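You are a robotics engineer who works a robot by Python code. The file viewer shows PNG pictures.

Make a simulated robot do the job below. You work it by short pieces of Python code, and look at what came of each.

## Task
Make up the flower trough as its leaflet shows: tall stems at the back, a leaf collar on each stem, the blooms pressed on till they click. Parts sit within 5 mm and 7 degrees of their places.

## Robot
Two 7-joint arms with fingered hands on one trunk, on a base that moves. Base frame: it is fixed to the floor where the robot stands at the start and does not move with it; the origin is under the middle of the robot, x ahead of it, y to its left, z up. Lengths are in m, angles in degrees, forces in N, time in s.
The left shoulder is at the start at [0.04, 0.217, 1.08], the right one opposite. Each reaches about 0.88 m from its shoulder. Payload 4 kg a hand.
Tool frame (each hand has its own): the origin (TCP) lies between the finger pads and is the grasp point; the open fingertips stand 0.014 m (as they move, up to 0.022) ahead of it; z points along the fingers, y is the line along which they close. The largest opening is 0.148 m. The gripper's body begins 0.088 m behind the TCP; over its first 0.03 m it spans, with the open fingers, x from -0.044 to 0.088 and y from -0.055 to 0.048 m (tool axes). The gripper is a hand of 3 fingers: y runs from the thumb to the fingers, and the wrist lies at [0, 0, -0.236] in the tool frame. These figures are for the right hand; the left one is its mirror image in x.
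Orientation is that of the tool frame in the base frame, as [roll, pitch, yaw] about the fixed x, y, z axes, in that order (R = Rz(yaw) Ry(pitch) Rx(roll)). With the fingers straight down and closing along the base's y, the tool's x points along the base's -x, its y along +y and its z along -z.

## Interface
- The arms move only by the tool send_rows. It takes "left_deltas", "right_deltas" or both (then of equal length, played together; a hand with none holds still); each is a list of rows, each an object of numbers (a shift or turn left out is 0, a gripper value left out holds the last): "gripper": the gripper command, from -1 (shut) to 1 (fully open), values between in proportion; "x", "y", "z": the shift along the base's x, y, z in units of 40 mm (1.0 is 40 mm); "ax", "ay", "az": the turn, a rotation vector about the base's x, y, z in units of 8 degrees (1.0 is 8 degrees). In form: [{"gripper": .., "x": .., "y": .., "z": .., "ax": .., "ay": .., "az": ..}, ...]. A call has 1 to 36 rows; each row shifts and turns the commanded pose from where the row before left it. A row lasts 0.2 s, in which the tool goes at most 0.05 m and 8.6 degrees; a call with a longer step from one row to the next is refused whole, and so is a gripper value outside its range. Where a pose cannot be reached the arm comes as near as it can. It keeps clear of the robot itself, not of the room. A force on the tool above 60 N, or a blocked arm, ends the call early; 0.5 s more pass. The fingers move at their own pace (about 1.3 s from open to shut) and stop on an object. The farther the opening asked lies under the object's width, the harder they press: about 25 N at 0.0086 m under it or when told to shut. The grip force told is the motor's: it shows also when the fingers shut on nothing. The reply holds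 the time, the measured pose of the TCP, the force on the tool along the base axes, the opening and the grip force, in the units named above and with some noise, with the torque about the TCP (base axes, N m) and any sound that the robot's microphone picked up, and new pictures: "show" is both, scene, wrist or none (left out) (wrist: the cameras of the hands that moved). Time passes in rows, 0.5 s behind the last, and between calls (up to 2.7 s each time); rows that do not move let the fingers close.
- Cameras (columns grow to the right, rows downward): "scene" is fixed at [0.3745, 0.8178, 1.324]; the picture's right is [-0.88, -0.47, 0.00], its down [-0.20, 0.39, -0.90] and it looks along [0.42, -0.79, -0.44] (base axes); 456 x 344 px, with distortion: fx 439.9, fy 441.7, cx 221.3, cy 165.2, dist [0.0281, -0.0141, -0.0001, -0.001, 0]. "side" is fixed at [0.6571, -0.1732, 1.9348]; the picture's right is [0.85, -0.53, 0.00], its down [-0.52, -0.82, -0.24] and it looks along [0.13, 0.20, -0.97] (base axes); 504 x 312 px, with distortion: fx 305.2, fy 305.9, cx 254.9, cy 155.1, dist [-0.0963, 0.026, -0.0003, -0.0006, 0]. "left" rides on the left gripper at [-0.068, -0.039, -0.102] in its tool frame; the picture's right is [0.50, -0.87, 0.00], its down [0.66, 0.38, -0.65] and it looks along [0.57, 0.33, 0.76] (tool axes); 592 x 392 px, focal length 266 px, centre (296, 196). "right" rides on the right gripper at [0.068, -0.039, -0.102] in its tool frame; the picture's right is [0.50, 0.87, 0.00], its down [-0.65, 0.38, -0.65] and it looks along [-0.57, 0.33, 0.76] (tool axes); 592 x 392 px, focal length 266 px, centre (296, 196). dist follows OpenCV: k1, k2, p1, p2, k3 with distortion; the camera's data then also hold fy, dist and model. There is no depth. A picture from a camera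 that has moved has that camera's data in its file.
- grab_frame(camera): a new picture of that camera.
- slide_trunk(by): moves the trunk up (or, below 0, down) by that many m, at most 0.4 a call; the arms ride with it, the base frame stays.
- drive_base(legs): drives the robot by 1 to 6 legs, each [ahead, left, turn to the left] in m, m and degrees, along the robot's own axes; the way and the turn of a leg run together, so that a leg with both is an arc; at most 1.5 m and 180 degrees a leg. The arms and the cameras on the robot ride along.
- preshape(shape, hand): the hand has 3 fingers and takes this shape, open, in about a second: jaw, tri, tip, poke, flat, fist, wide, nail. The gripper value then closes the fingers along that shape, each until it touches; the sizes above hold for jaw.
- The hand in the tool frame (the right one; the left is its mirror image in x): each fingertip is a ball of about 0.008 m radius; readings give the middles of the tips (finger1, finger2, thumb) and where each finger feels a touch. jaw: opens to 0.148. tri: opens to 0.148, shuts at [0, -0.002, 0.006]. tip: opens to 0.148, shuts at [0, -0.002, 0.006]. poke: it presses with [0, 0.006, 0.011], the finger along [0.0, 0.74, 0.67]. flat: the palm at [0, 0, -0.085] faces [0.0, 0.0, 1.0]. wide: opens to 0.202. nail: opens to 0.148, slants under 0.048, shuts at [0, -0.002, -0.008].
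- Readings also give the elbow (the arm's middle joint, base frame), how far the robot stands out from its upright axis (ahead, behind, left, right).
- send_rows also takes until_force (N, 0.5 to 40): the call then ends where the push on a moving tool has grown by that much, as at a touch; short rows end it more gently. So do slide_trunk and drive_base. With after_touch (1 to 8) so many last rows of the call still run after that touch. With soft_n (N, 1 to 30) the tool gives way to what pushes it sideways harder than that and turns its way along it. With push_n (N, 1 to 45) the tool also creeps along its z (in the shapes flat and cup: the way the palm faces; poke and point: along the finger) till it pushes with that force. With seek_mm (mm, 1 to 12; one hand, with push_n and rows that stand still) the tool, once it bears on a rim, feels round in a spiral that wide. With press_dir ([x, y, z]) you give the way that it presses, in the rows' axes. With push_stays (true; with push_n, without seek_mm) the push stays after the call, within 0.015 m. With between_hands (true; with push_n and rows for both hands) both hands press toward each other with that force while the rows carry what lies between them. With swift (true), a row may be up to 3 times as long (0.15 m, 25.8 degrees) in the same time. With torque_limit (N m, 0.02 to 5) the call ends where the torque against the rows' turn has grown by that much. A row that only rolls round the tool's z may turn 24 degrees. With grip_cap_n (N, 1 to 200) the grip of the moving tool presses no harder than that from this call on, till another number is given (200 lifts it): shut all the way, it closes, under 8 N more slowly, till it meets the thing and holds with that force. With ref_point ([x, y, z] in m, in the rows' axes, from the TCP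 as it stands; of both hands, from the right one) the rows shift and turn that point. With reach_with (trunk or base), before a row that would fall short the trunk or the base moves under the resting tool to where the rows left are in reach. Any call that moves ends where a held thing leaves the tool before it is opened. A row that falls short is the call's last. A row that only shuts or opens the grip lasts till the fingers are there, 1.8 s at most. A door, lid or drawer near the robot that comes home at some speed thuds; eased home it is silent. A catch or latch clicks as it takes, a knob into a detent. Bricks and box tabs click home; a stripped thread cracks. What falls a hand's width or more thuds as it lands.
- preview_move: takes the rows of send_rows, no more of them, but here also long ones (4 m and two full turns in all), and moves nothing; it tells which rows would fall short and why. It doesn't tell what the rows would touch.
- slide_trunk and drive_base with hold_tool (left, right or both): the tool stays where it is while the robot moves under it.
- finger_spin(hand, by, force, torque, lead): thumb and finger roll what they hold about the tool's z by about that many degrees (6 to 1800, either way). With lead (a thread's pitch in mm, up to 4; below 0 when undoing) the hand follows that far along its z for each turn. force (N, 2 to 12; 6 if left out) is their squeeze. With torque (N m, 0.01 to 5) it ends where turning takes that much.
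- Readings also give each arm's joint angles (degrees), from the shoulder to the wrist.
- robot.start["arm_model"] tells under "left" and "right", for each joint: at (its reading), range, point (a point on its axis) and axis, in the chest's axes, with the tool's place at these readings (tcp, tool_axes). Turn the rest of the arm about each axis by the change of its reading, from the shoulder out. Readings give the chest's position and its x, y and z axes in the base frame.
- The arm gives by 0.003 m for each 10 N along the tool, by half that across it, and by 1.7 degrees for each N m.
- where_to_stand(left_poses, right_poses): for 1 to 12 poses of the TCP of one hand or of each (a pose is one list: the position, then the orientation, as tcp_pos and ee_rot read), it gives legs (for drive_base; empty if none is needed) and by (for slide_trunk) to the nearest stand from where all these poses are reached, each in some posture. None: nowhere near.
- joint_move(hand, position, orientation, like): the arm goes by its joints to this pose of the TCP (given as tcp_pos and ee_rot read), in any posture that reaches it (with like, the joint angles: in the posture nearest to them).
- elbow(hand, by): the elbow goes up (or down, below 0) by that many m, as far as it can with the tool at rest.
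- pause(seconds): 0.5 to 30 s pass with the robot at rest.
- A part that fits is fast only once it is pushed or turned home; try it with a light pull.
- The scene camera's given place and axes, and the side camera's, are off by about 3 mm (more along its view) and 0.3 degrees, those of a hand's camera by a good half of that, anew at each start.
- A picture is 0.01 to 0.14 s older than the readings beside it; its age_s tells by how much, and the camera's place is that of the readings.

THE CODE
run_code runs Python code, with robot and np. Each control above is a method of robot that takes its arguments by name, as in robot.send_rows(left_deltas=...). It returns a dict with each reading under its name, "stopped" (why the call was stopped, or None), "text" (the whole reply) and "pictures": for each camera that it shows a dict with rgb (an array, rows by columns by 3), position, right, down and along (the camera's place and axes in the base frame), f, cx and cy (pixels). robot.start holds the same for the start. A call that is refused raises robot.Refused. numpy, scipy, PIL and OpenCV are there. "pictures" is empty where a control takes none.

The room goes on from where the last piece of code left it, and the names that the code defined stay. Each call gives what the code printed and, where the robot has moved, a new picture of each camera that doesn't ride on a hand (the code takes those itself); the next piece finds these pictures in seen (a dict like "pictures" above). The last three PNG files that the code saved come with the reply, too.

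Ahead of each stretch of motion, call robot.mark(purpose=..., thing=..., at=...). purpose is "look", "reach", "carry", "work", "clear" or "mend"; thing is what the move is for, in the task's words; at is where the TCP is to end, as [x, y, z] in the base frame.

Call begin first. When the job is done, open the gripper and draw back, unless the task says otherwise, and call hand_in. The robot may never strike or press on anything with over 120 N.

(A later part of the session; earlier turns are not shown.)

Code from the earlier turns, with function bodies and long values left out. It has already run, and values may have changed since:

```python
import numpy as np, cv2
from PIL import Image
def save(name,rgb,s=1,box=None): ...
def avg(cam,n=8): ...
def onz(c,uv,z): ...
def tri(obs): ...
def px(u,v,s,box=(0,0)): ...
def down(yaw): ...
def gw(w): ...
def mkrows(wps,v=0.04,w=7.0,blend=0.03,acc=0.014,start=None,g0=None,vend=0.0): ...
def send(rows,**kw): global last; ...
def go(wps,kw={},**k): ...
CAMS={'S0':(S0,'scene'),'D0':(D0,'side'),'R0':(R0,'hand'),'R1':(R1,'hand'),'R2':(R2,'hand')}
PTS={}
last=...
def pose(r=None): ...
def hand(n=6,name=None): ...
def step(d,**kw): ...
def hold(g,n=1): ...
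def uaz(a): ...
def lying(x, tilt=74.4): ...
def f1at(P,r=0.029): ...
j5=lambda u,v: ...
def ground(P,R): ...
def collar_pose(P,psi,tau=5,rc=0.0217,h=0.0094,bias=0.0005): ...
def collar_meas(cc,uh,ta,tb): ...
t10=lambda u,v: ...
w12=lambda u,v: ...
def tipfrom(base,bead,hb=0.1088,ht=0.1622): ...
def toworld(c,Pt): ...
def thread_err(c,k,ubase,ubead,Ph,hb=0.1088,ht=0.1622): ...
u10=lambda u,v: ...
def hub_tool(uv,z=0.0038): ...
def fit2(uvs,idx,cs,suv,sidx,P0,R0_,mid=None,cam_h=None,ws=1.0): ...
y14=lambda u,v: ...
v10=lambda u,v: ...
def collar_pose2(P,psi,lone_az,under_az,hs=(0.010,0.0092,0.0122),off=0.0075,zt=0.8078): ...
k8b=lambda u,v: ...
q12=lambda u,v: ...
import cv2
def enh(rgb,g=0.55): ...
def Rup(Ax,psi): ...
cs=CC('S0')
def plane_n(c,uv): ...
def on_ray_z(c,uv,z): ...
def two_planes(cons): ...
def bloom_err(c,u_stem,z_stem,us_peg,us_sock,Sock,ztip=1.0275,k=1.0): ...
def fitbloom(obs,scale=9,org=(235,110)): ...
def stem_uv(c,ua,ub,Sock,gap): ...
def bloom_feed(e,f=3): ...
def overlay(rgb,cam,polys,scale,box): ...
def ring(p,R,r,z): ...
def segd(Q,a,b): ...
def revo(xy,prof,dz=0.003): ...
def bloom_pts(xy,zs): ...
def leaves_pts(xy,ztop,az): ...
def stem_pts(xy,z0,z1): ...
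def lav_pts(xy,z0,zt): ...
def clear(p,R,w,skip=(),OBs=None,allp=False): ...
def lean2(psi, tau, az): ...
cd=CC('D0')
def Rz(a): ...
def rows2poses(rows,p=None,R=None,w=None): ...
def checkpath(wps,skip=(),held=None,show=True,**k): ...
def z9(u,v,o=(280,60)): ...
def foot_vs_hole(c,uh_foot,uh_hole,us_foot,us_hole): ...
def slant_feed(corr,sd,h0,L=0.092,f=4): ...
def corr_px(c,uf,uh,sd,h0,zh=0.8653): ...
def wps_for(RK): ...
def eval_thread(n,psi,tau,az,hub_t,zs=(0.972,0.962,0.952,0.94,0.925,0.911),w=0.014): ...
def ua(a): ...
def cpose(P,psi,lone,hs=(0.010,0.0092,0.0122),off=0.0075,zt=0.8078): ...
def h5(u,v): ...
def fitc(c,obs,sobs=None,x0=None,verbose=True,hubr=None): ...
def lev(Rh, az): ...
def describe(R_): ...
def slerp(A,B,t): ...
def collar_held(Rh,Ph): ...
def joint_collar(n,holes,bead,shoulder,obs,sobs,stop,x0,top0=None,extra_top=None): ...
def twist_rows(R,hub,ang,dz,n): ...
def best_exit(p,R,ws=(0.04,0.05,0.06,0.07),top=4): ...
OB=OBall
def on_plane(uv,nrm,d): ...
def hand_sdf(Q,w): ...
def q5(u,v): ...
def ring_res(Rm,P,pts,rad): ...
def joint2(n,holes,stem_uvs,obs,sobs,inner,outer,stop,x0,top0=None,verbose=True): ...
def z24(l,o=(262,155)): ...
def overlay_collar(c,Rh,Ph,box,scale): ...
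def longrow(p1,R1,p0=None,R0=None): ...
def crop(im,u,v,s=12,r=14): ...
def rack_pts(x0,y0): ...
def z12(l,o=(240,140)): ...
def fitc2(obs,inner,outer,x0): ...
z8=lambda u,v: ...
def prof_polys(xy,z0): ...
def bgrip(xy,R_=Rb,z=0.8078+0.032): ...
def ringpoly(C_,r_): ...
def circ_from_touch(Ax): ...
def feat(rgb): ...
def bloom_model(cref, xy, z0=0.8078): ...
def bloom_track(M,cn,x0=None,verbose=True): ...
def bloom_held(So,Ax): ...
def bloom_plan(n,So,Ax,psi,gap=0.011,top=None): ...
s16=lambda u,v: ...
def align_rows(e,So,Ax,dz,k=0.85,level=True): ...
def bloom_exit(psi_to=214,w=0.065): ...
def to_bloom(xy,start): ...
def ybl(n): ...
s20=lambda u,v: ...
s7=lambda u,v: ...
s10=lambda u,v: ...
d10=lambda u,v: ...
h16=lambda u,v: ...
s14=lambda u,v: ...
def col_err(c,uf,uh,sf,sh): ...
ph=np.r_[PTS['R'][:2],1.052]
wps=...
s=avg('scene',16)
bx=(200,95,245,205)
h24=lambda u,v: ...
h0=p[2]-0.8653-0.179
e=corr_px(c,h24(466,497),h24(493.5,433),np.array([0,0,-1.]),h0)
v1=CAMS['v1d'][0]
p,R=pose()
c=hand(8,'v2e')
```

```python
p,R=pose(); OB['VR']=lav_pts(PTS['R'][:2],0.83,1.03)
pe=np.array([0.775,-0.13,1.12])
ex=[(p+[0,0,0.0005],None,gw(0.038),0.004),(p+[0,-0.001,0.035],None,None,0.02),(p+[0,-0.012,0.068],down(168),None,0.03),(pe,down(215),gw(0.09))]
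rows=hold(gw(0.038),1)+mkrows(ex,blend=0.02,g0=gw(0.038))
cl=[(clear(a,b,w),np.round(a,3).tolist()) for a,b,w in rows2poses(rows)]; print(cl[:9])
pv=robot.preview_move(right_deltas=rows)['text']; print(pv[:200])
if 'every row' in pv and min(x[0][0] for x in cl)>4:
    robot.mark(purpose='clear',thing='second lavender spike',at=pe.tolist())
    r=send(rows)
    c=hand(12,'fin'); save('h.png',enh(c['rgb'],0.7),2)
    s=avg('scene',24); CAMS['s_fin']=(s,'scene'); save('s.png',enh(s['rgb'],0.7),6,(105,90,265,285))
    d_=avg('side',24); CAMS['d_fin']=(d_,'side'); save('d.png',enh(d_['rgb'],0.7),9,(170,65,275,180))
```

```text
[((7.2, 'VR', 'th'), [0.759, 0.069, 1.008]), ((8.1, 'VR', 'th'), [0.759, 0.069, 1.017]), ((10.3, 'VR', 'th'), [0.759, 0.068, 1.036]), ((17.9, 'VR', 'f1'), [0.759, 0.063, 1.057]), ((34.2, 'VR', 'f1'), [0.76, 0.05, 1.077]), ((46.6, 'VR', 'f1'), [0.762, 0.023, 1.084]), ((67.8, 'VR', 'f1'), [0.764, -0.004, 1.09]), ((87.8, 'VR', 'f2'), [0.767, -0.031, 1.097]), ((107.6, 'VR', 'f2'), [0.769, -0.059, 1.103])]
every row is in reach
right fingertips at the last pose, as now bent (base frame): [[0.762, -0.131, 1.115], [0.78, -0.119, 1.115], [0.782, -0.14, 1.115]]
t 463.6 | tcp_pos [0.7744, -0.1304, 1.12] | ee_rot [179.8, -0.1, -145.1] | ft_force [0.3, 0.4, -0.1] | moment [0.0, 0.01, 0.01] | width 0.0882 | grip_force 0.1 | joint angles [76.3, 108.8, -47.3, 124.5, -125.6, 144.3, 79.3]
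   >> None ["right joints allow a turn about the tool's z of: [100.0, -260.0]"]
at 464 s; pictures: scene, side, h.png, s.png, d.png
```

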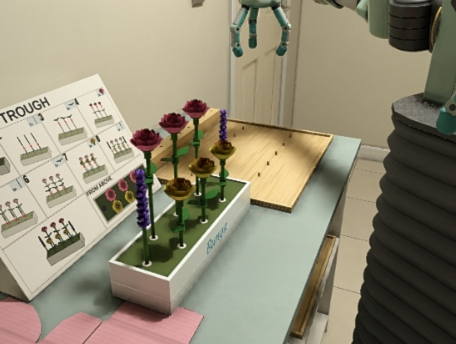

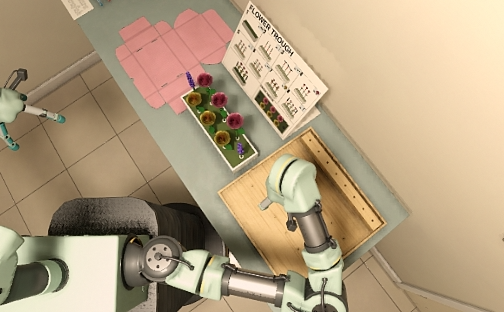

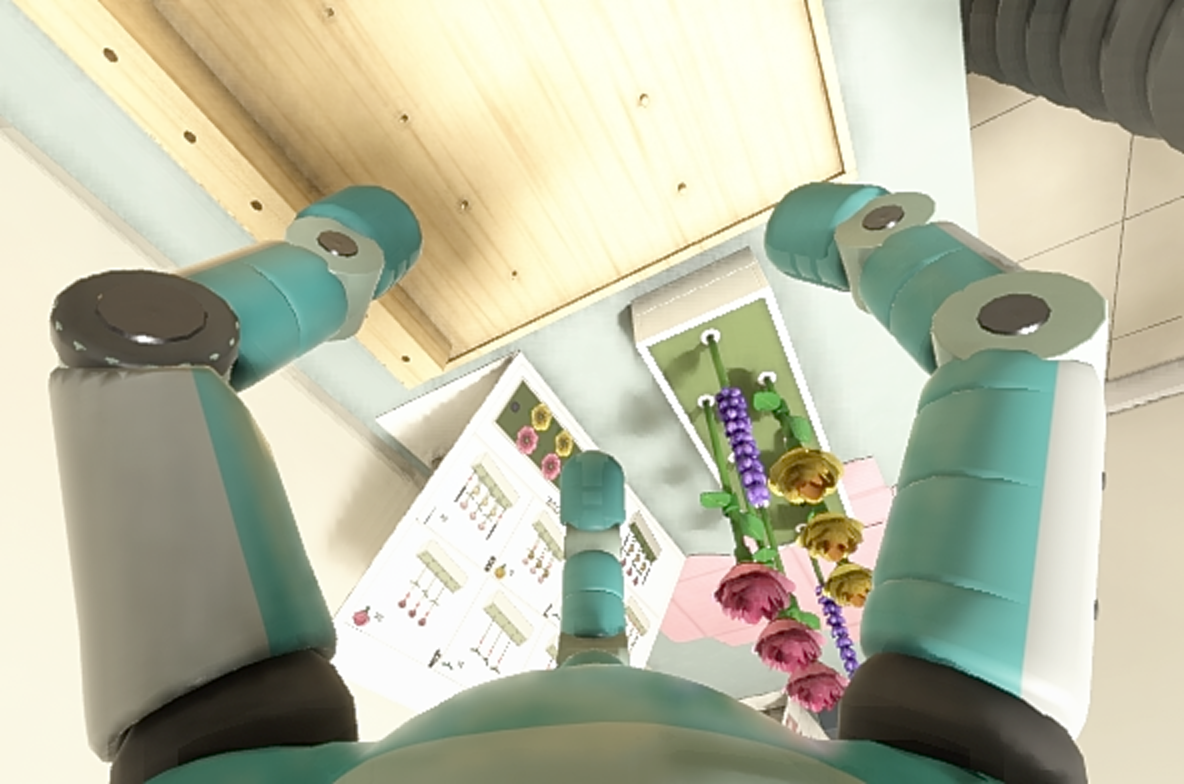

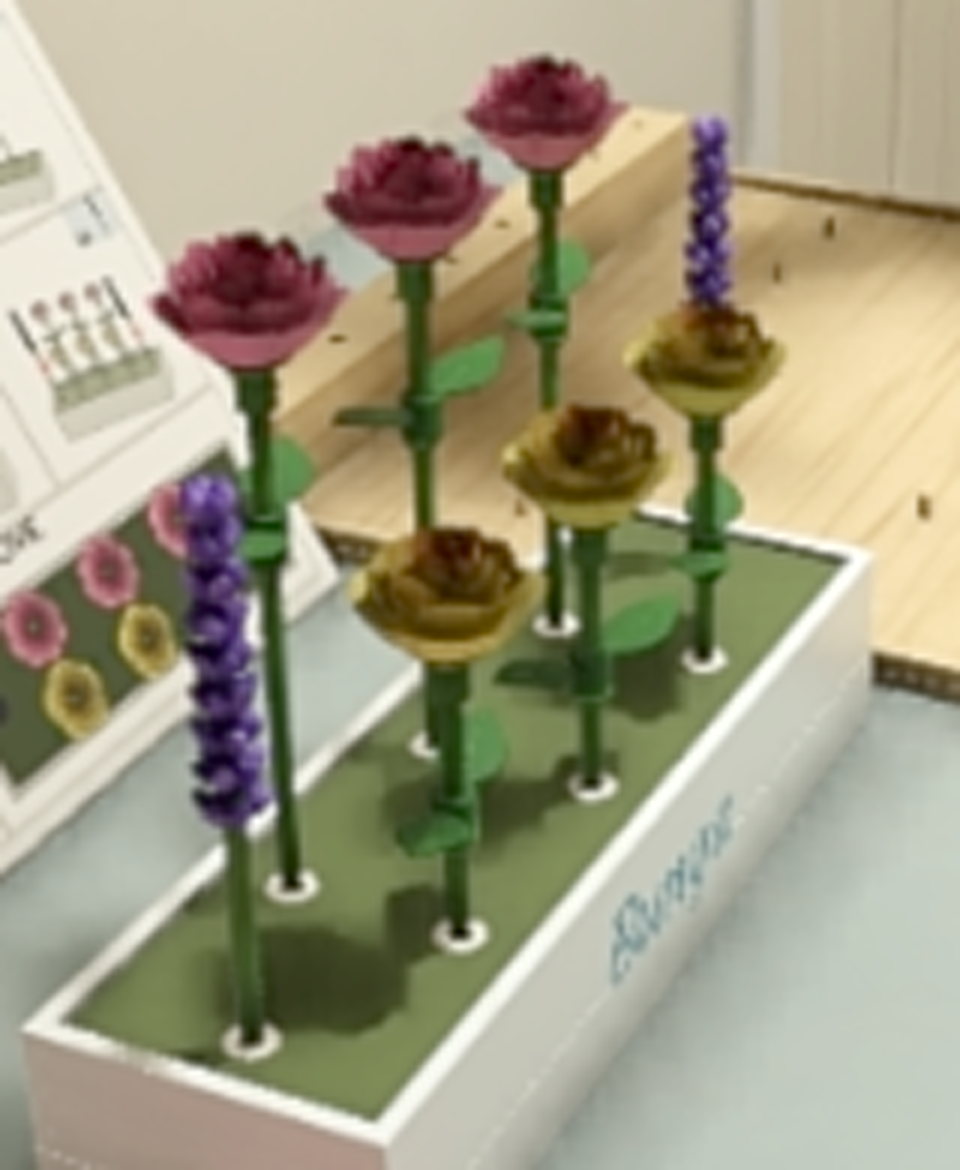

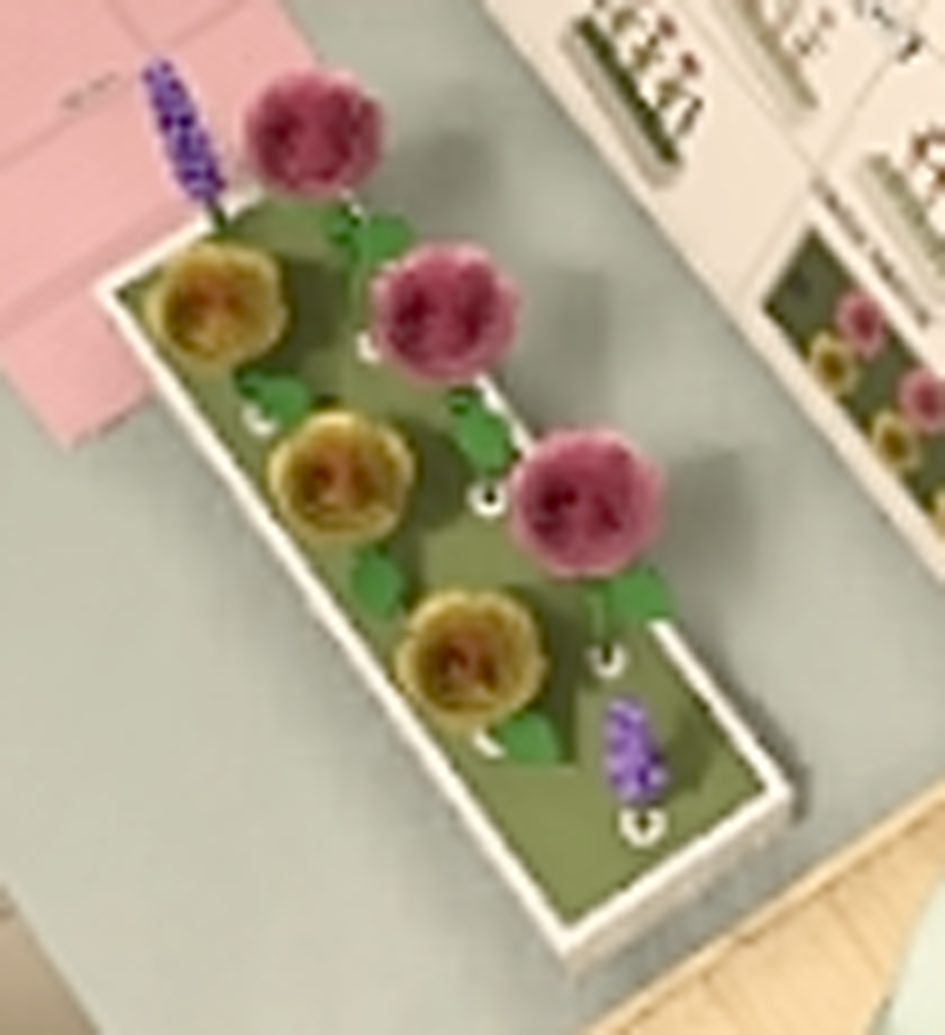

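```python
s=CAMS['s_fin'][0]; d_=CAMS['d_fin'][0]
s6=lambda u,v:px(u,v,6,(105,90)); d9=lambda u,v:px(u,v,9,(170,65))
M_={'B1':(s6(249,298),d9(314,134)),'B2':(s6(412,196),d9(445,313)),'B3':(s6(546,108),d9(585,502)),'F1':(s6(447,590),d9(216,305)),'F2':(s6(587,463),d9(340,476)),'F3':(s6(707,355),d9(469,658)),'L':(s6(209,487),d9(157,73)),'R':(s6(709,126),d9(625,714))}
for k,(a,b) in M_.items():
    P,res=tri([(cs,a),(cd,b)]); o=(P[:2]-np.array(PTS[k][:2]))*1000
    print(k,'z',P[2].round(4),'off mm',o.round(1),'tilt deg',np.degrees(np.linalg.norm(o)/1000/(P[2]-0.848)).round(1),np.round(res,1))
for nm,tip,z in (('F1',s6(478,710),0.9166),('F2',s6(681,596),0.9166),('F3',s6(716,470),0.9166),('B1',s6(285,437),0.994),('B2',s6(503,337),0.994),('B3',s6(568,240),0.994)):
    T=onz(cs,tip,z); dd=T[:2]-np.array(PTS[nm][:2]); print(nm,'leaf axis',round(np.degrees(np.arctan2(dd[1],dd[0]))%180),round(np.linalg.norm(dd),3))
polys=[]
for k in PTS:
    if k in M_: polys.append((np.array([np.r_[PTS[k][:2],0.8653],np.r_[PTS[k][:2],1.06 if k[0]=='B' else (0.99 if k[0]=='F' else 1.03)]]),(255,0,0)))
Image.fromarray(overlay(enh(s['rgb'],0.7),cs,polys,6,(105,90,265,285))).save('o1.png')
S0=robot.start['pictures']
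Image.fromarray(np.vstack([np.hstack([S0['scene']['rgb'][:312],s['rgb'][:312],np.zeros((312,96,3),np.uint8)]),np.hstack([S0['side']['rgb'],d_['rgb']])])).save('cmp.png')
```

```text
B1 z 1.0505 off mm [ 1.5 -1.7] tilt deg 0.6 [-0. -0. -0.  0.]
B2 z 1.0505 off mm [ 0.7 -1.2] tilt deg 0.4 [-0.  -0.  -0.   0.1]
B3 z 1.0508 off mm [ 1.  -1.9] tilt deg 0.6 [ 0.  0.  0. -0.]
F1 z 0.9769 off mm [ 0.5 -0.7] tilt deg 0.4 [ 0.  0.  0. -0.]
F2 z 0.9766 off mm [ 0.8 -0.5] tilt deg 0.4 [-0. -0. -0.  0.]
F3 z 0.9766 off mm [ 0.4 -1.8] tilt deg 0.8 [ 0.  0.  0. -0.]
L z 1.0312 off mm [ 0.2 -1.5] tilt deg 0.5 [ 0.1  0.   0.1 -0.2]
R z 1.0293 off mm [ 0.3 -0.7] tilt deg 0.2 [ 0.1  0.   0.1 -0.2]
F1 leaf axis 112 0.038
F2 leaf axis 74 0.04
F3 leaf axis 112 0.04
B1 leaf axis 116 0.036
B2 leaf axis 80 0.038
B3 leaf axis 110 0.034
at 464 s; pictures: o1.png, cmp.png
```

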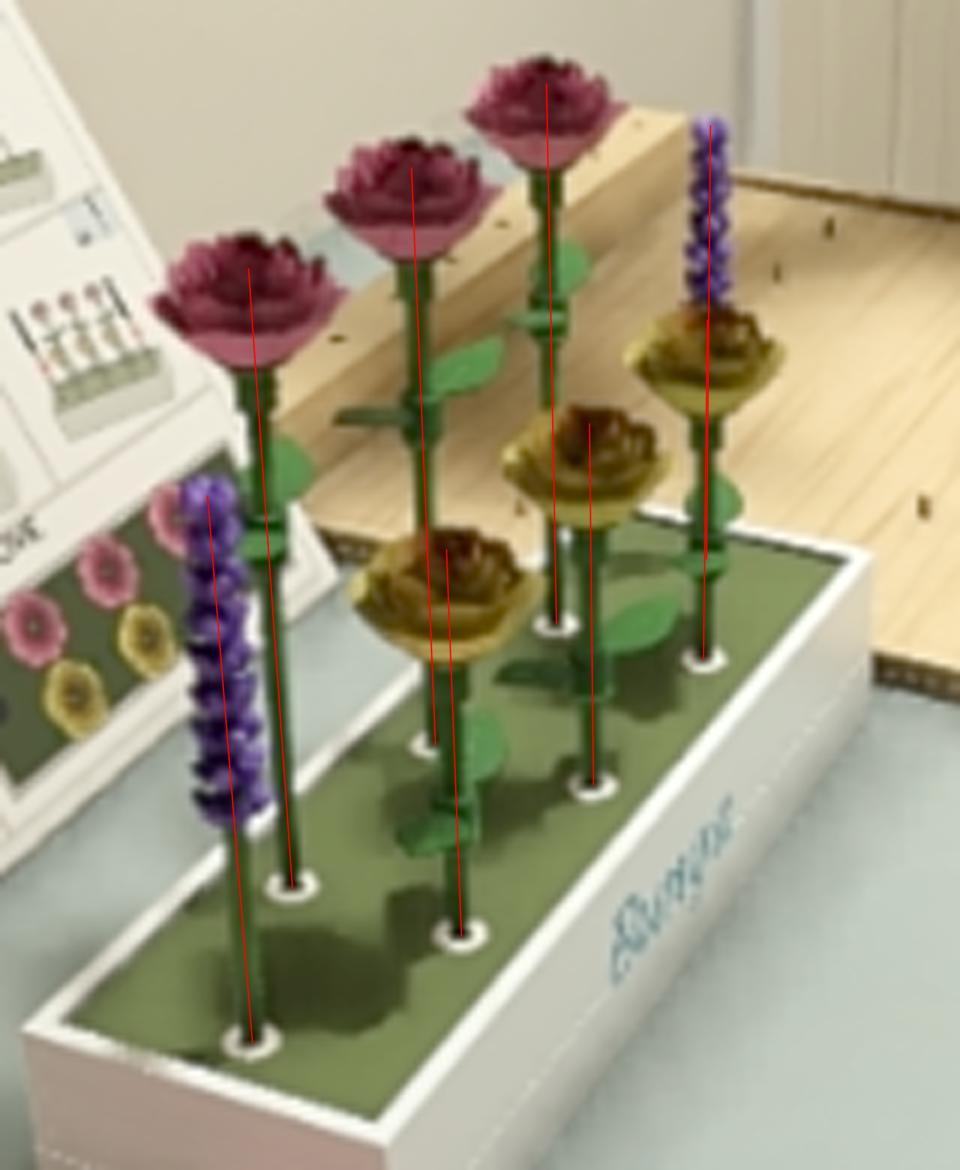

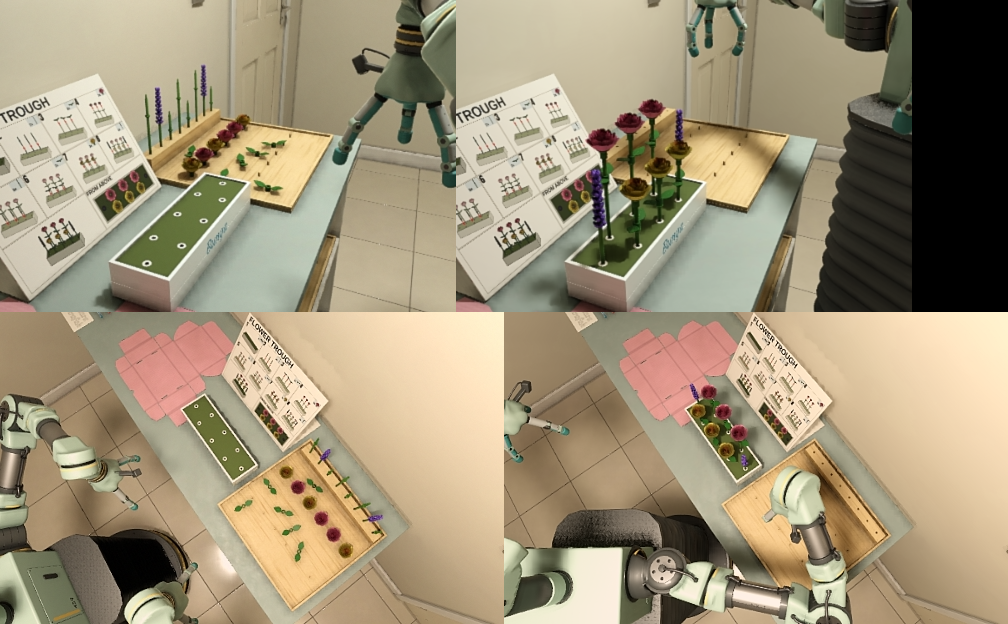

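```python
for z in (0.990,0.994,0.998):
    A_=onz(cs,s6(503,337),z); B_=onz(cs,s6(333,417),z); dd=B_-A_; print('scene',z,round(np.degrees(np.arctan2(dd[1],dd[0]))%180,1),np.linalg.norm(dd).round(4),((A_+B_)/2)[:2]-np.array(PTS['B2'][:2]))
cv1=CAMS['v1c'][0]
for z in (0.990,0.994,0.998):
    A_=onz(cv1,px(60,305,2),z); B_=onz(cv1,px(286,345,2),z); dd=B_-A_; print('hand',z,round(np.degrees(np.arctan2(dd[1],dd[0]))%180,1),np.linalg.norm(dd).round(4))
print(last['right_width'],last['left_width'],last['left_tcp_pos'],last.get('right_touch'))
```

```text
scene 0.99 79.9 0.0748 [ 0.0048 -0.008 ]
scene 0.994 79.9 0.0739 [-0.0002 -0.0006]
scene 0.998 79.9 0.073 [-0.0051  0.0067]
hand 0.99 79.9 0.0772
hand 0.994 79.9 0.0753
hand 0.998 79.9 0.0735
0.0882 0.1479 [0.2912, 0.3952, 1.1747] None
at 464 s; pictures: none, as the robot has not moved
```

```python
save('l1.png',enh(CAMS['y1c'][0]['rgb'],0.8),8,(0,0,125,140))
save('l2.png',enh(CAMS['v2e'][0]['rgb'],0.8),8,(250,180,390,265))
save('l3.png',enh(s['rgb'],0.8),14,(88,165,150,230))
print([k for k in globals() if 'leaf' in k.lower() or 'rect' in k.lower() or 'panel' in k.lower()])
import os; print(sorted(os.listdir('.')))
```

```text
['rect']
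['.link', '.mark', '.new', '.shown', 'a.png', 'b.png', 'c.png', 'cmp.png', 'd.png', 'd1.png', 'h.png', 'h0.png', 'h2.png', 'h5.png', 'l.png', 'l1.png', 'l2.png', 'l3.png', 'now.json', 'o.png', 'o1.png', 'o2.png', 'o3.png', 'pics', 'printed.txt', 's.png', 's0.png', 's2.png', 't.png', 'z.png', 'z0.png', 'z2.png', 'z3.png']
at 464 s; pictures: l1.png, l2.png, l3.png
```

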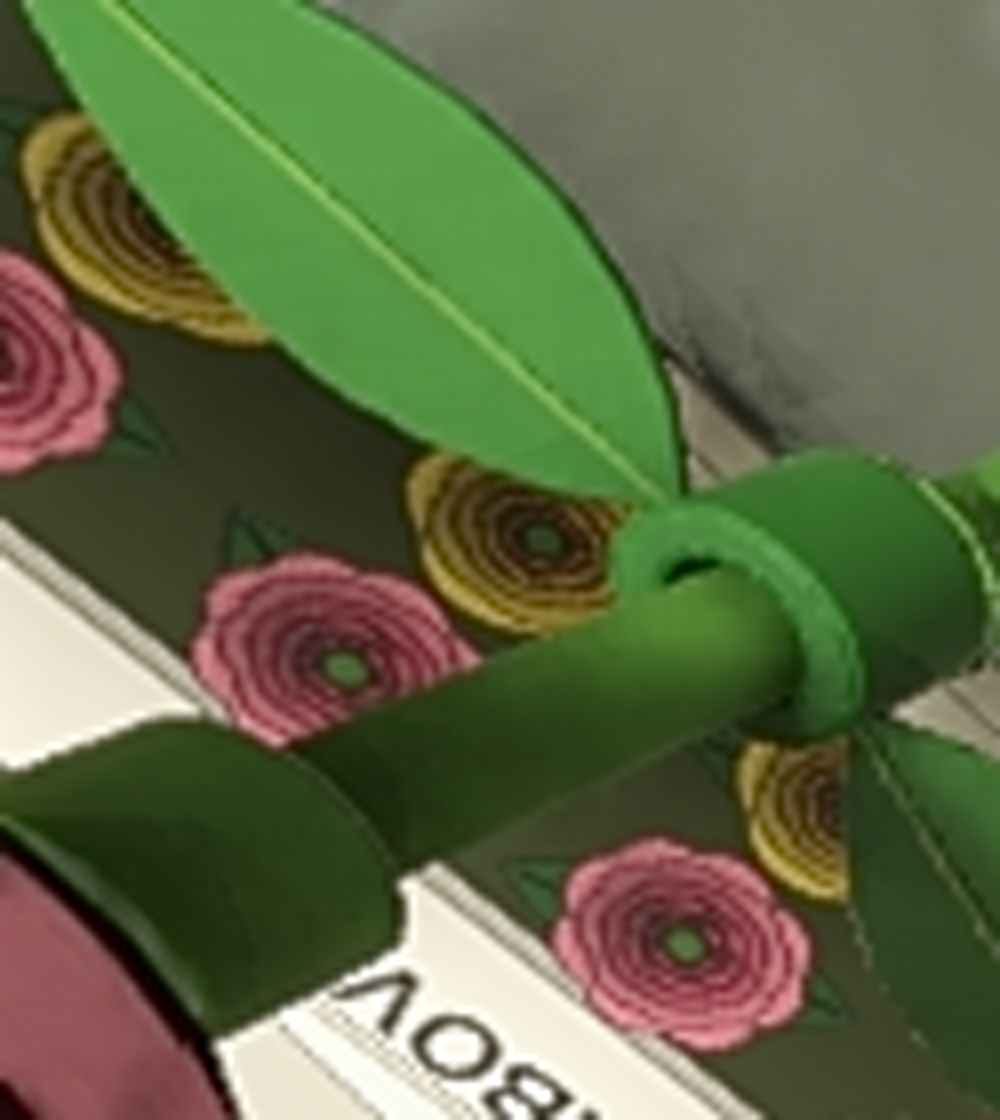

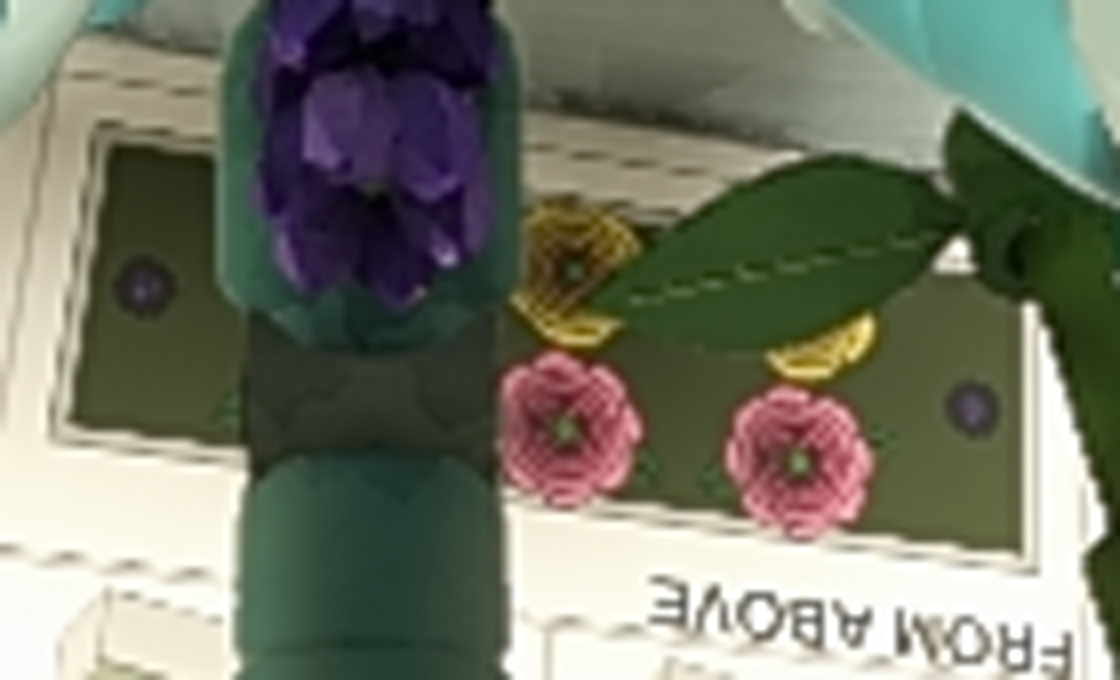

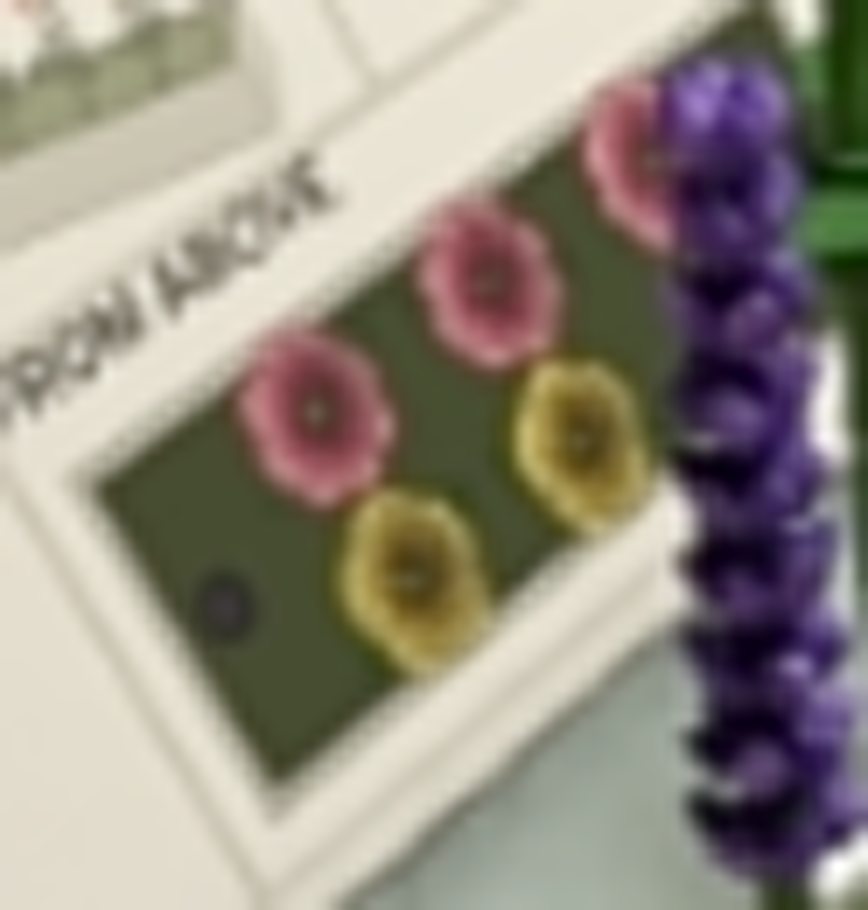

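```python
xy=np.array(PTS['B2'][:2])+[0.0004,-0.0006]
OB['leafB2']=leaves_pts(PTS['B2'][:2],0.989,80)
print([(psi,)+clear(np.r_[xy,1.057],down(psi),0.065,skip=('pinkB2','stemB2')) for psi in range(190,235,6)])
pg=np.r_[xy,1.0565]
wps=[(np.array([0.77,0.19,1.115]),down(217),gw(0.065)),(pg+[0,0,0.035],None,None,0.025),(pg,None,None,0.01)]
res=checkpath(wps,blend=0.03)
```

```text
[(190, -2.8, 'pinkB3', 'th'), (196, -0.2, 'pinkB3', 'th'), (202, 3.2, 'pinkB3', 'th'), (208, 7.4, 'pinkB3', 'th'), (214, 12.0, 'pinkB3', 'th'), (220, 7.6, 'pinkB1', 'f2'), (226, 3.5, 'pinkB1', 'f2'), (232, 0.3, 'pinkB1', 'f2')]
16 rows; worst: [([0.778, 0.219, 1.056], (4.5, 'pinkB2', 'f2'), 999), ([0.778, 0.219, 1.063], (4.7, 'pinkB2', 'f2'), 999), ([0.778, 0.219, 1.072], (8.4, 'pinkB2', 'f2'), 999)]
every row is in reach
right fingertips at the last pose, as now bent (base frame): [[0.727, 0.213, 1.051], [0.798, 0.268, 1.051], [0.81, 0.178, 1.052]]
at 464 s; pictures: scene, side
```

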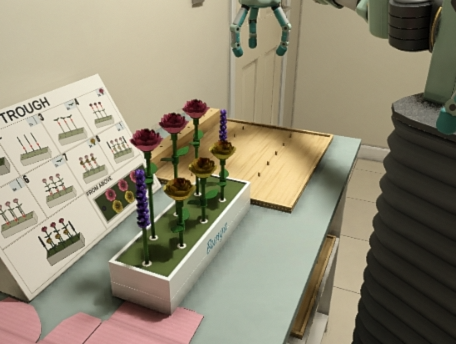

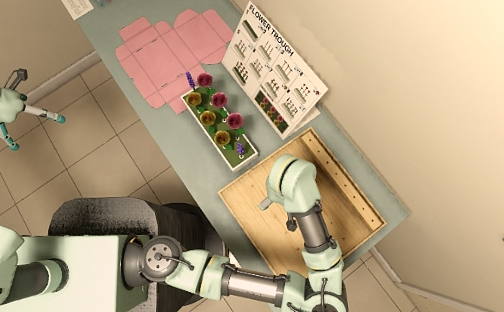

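```python
robot.mark(purpose='mend',thing='middle pink bloom (to turn its leaf collar to the leaflet\'s direction)',at=pg.tolist())
r=go(wps,blend=0.03)
c=hand(12,'b2a'); p,R=pose(); ctr=p+0.006*R[:,2]
Image.fromarray(overlay(enh(c['rgb'],0.7),c,[(ringpoly(ctr,0.026),(0,255,255))],5,(195,60,395,260))).save('o1.png')
s=avg('scene',12); save('s.png',enh(s['rgb'],0.7),10,(130,85,220,175))
```

```text
t 468.2 | tcp_pos [0.7786, 0.2206, 1.0571] | ee_rot [-179.8, 0.2, -142.7] | ft_force [0.0, 0.1, 0.0] | moment [-0.02, 0.04, -0.01] | width 0.0651 | grip_force 0.1 | joint angles [93.6, 52.7, -78.0, 94.8, -135.3, 132.0, 107.0]
   >> None ["right joints allow a turn about the tool's z of: [80.0, -290.0]"]
at 468 s; pictures: scene, side, o1.png, s.png
```

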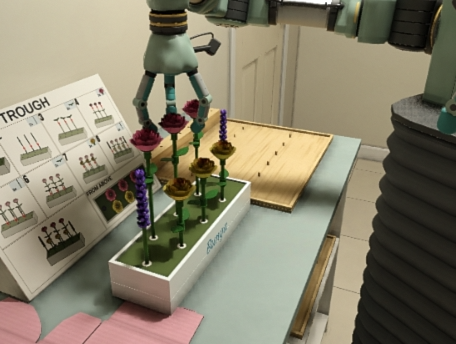

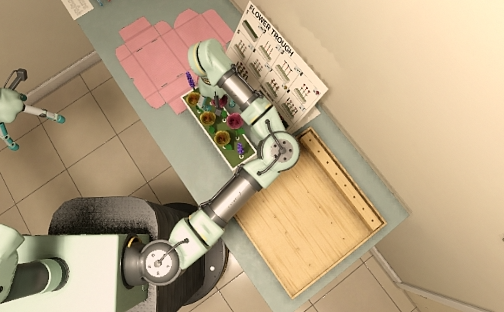

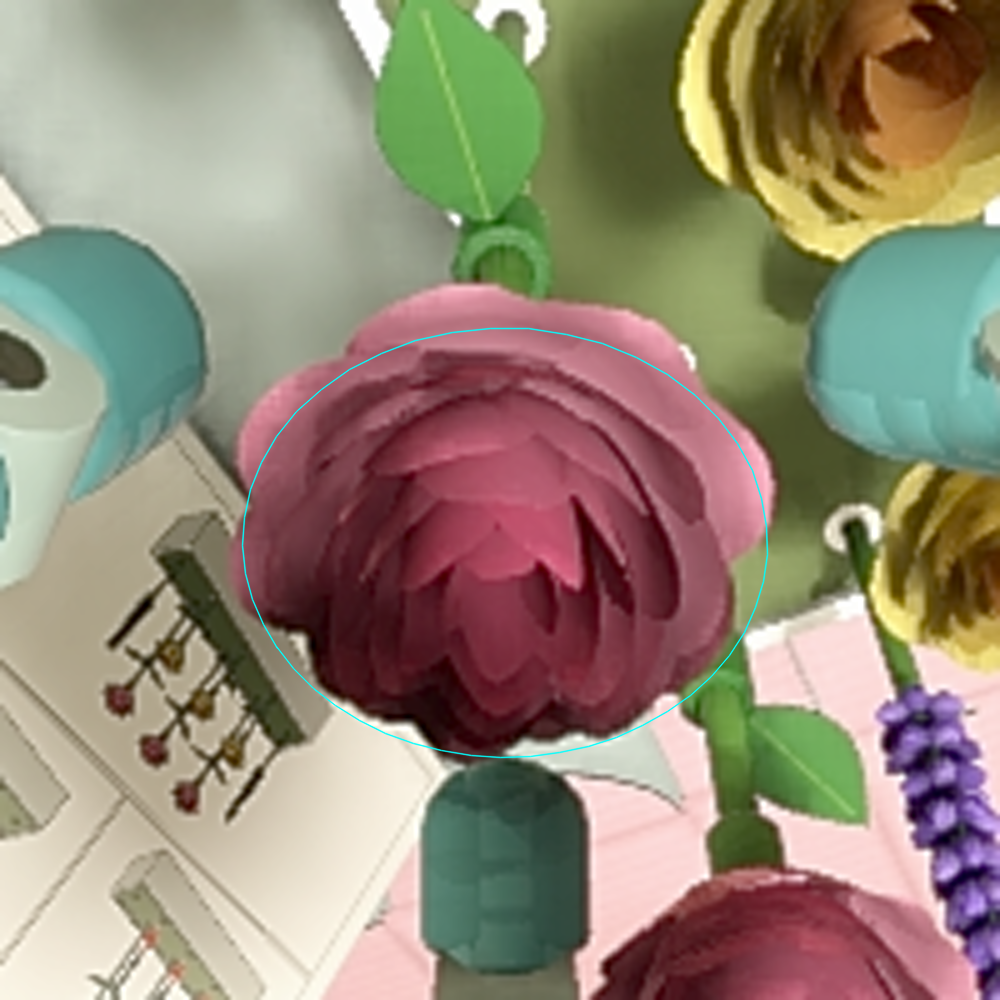

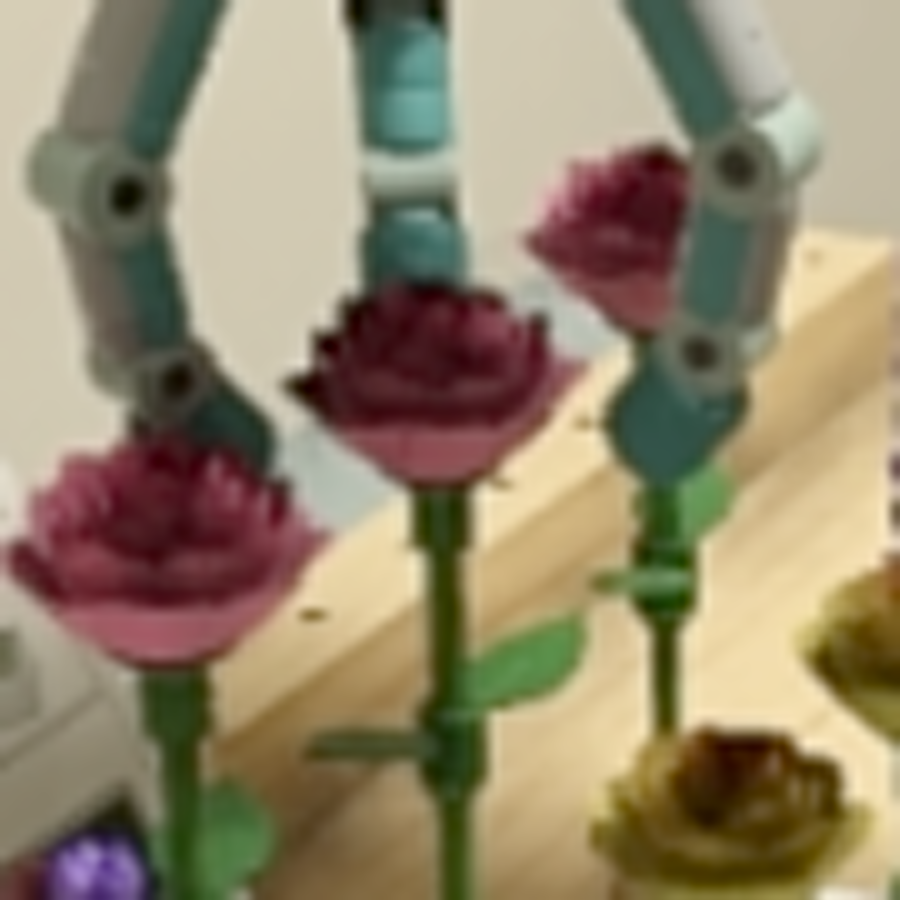

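```python
robot.mark(purpose='mend',thing='middle tall stem (turn its leaves to the leaflet\'s direction)',at=pose()[0].tolist())
r=send([dict(gripper=-1),dict(gripper=-1),dict(az=-2.5/8),dict(az=-2.5/8),dict(az=-1.5/8)],grip_cap_n=8)
s=avg('scene',16); save('s.png',enh(s['rgb'],0.7),20,(155,135,195,172))
c=hand(8,'b2b'); save('h5.png',enh(c['rgb'],0.7),5,(195,40,395,240))
```

```text
t 470.3 | tcp_pos [0.7787, 0.2211, 1.0568] | ee_rot [-179.6, -0.1, -149.4] | ft_force [-0.2, -0.1, -0.2] | moment [0.06, 0.01, 0.0] | width 0.0456 | grip_force 8.6 | joint angles [93.0, 52.5, -77.1, 94.5, -136.3, 133.1, 112.9]
   >> None ['right_touch: [[0.0232, 0.0123, 0.0062], [-0.0225, 0.014, 0.005], [-0.0011, -0.0249, 0.006]]', "right joints allow a turn about the tool's z of: [80.0, -300.0]"]
at 470 s; pictures: scene, side, s.png, h5.png
```

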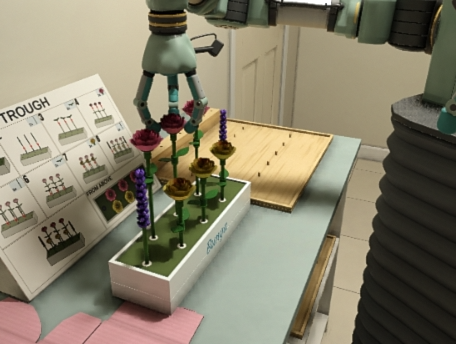

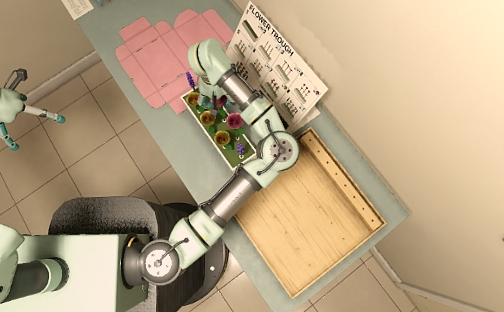

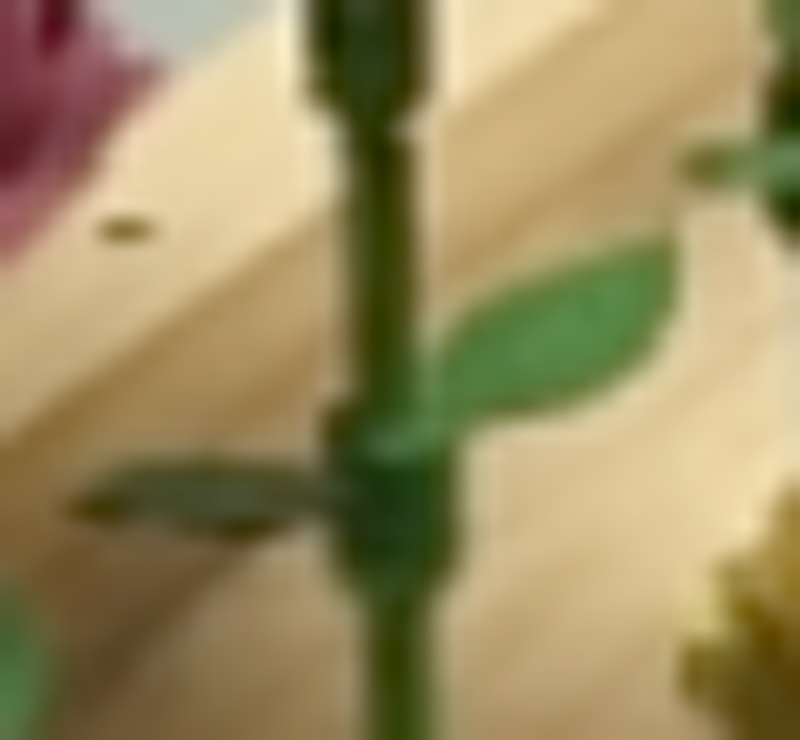

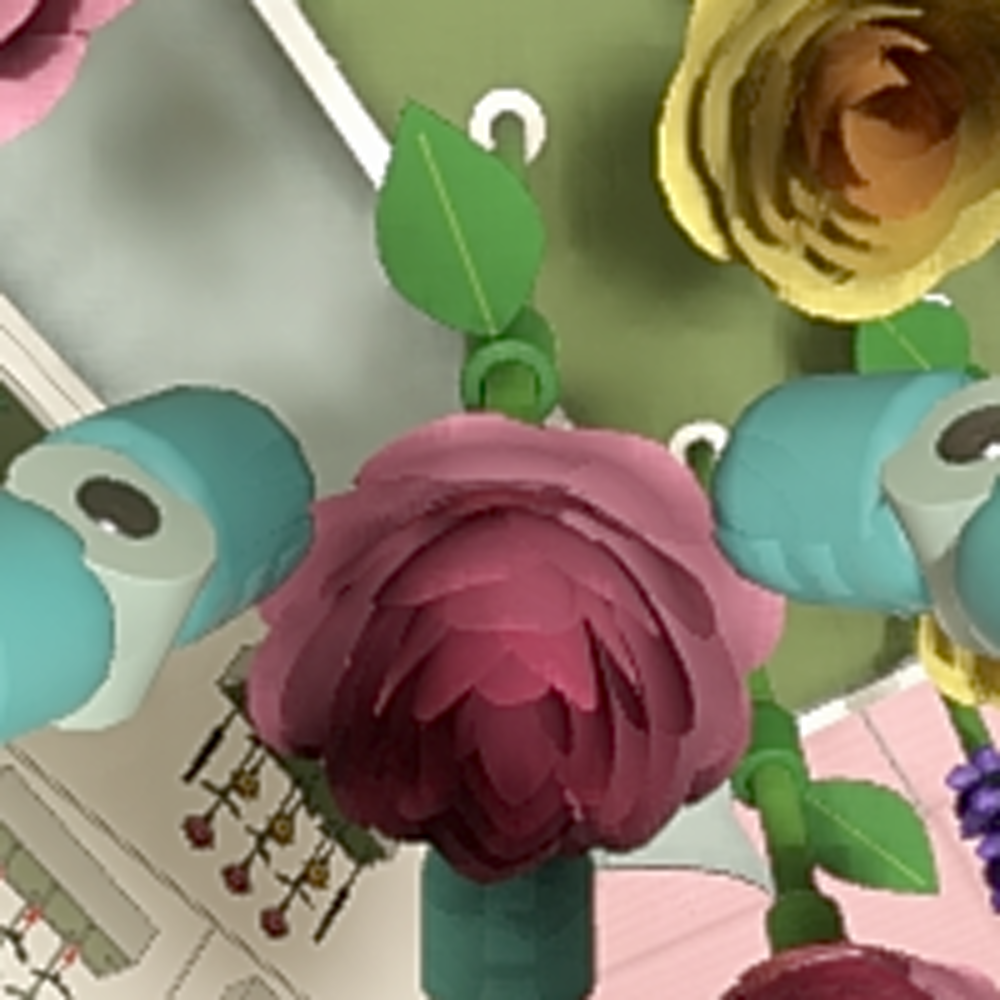

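```python
s20=lambda u,v:px(u,v,20,(155,135))
A_=onz(cs,s20(680,232),0.994); B_=onz(cs,s20(58,510),0.994); dd=B_-A_; a1=np.degrees(np.arctan2(dd[1],dd[0]))%180; print('scene',a1,np.linalg.norm(dd))
A_=onz(c,px(410,99,5,(195,40)),0.994); B_=onz(c,px(509,385,5,(195,40)),0.989); dd=B_-A_; a2=np.degrees(np.arctan2(dd[1],dd[0]))%180; print('hand',a2,np.linalg.norm(dd))
if abs((a1+a2)/2-73.5)<3.5:
    p,R=pose(); pe=np.array([0.775,-0.10,1.135])
    ex=[(p+[0,0,0.0005],None,gw(0.065),0.004),(p+[0,0,0.03],None,None,0.02),(p+[-0.002,-0.012,0.06],down(213),None,0.03),(pe,down(215),gw(0.1))]
    rows=hold(gw(0.065),1)+mkrows(ex,blend=0.02,g0=gw(0.065))
    cl=[clear(a,b,w) for a,b,w in rows2poses(rows)]; print(cl[:10])
    pv=robot.preview_move(right_deltas=rows)['text']; print(pv[:100])
    if 'every row' in pv and min(cl)[0]>2:
        robot.mark(purpose='clear',thing='flower trough',at=pe.tolist())
        r=send(rows,grip_cap_n=15)
        s=avg('scene',24); CAMS['s_fin']=(s,'scene'); Image.fromarray(overlay(enh(s['rgb'],0.7),cs,polys,6,(105,90,265,285))).save('s.png')
        d_=avg('side',24); CAMS['d_fin']=(d_,'side'); save('d.png',enh(d_['rgb'],0.7),9,(170,65,275,180))
        c=hand(12,'fin'); save('h.png',enh(c['rgb'],0.7),5,(280,110,470,370))
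```

```text
scene 78.34464660079135 0.07828467694822876
hand 77.91711277931222 0.03832765571853031
at 470 s; pictures: none, as the robot has not moved
```

```python
r=send([dict(az=-2.5/8),dict(az=-2.5/8)])
s=avg('scene',16); save('s.png',enh(s['rgb'],0.7),20,(155,135,195,172))
c=hand(8,'b2c'); save('h5.png',enh(c['rgb'],0.7),5,(195,40,395,240))
```

```text
t 471.4 | tcp_pos [0.7778, 0.2205, 1.0566] | ee_rot [-179.7, -0.1, -154.1] | ft_force [-0.1, -0.5, 0.7] | moment [0.03, 0.02, -0.01] | width 0.0456 | grip_force 7.8 | joint angles [92.4, 52.5, -76.3, 94.4, -136.9, 133.8, 116.9]
   >> None ['right_touch: [[0.0219, 0.0113, 0.0062], [-0.0224, 0.0142, 0.0051], [-0.0008, -0.0236, 0.0057]]', "right joints allow a turn about the tool's z of: [70.0, -300.0]"]
at 471 s; pictures: scene, side, s.png, h5.png
```

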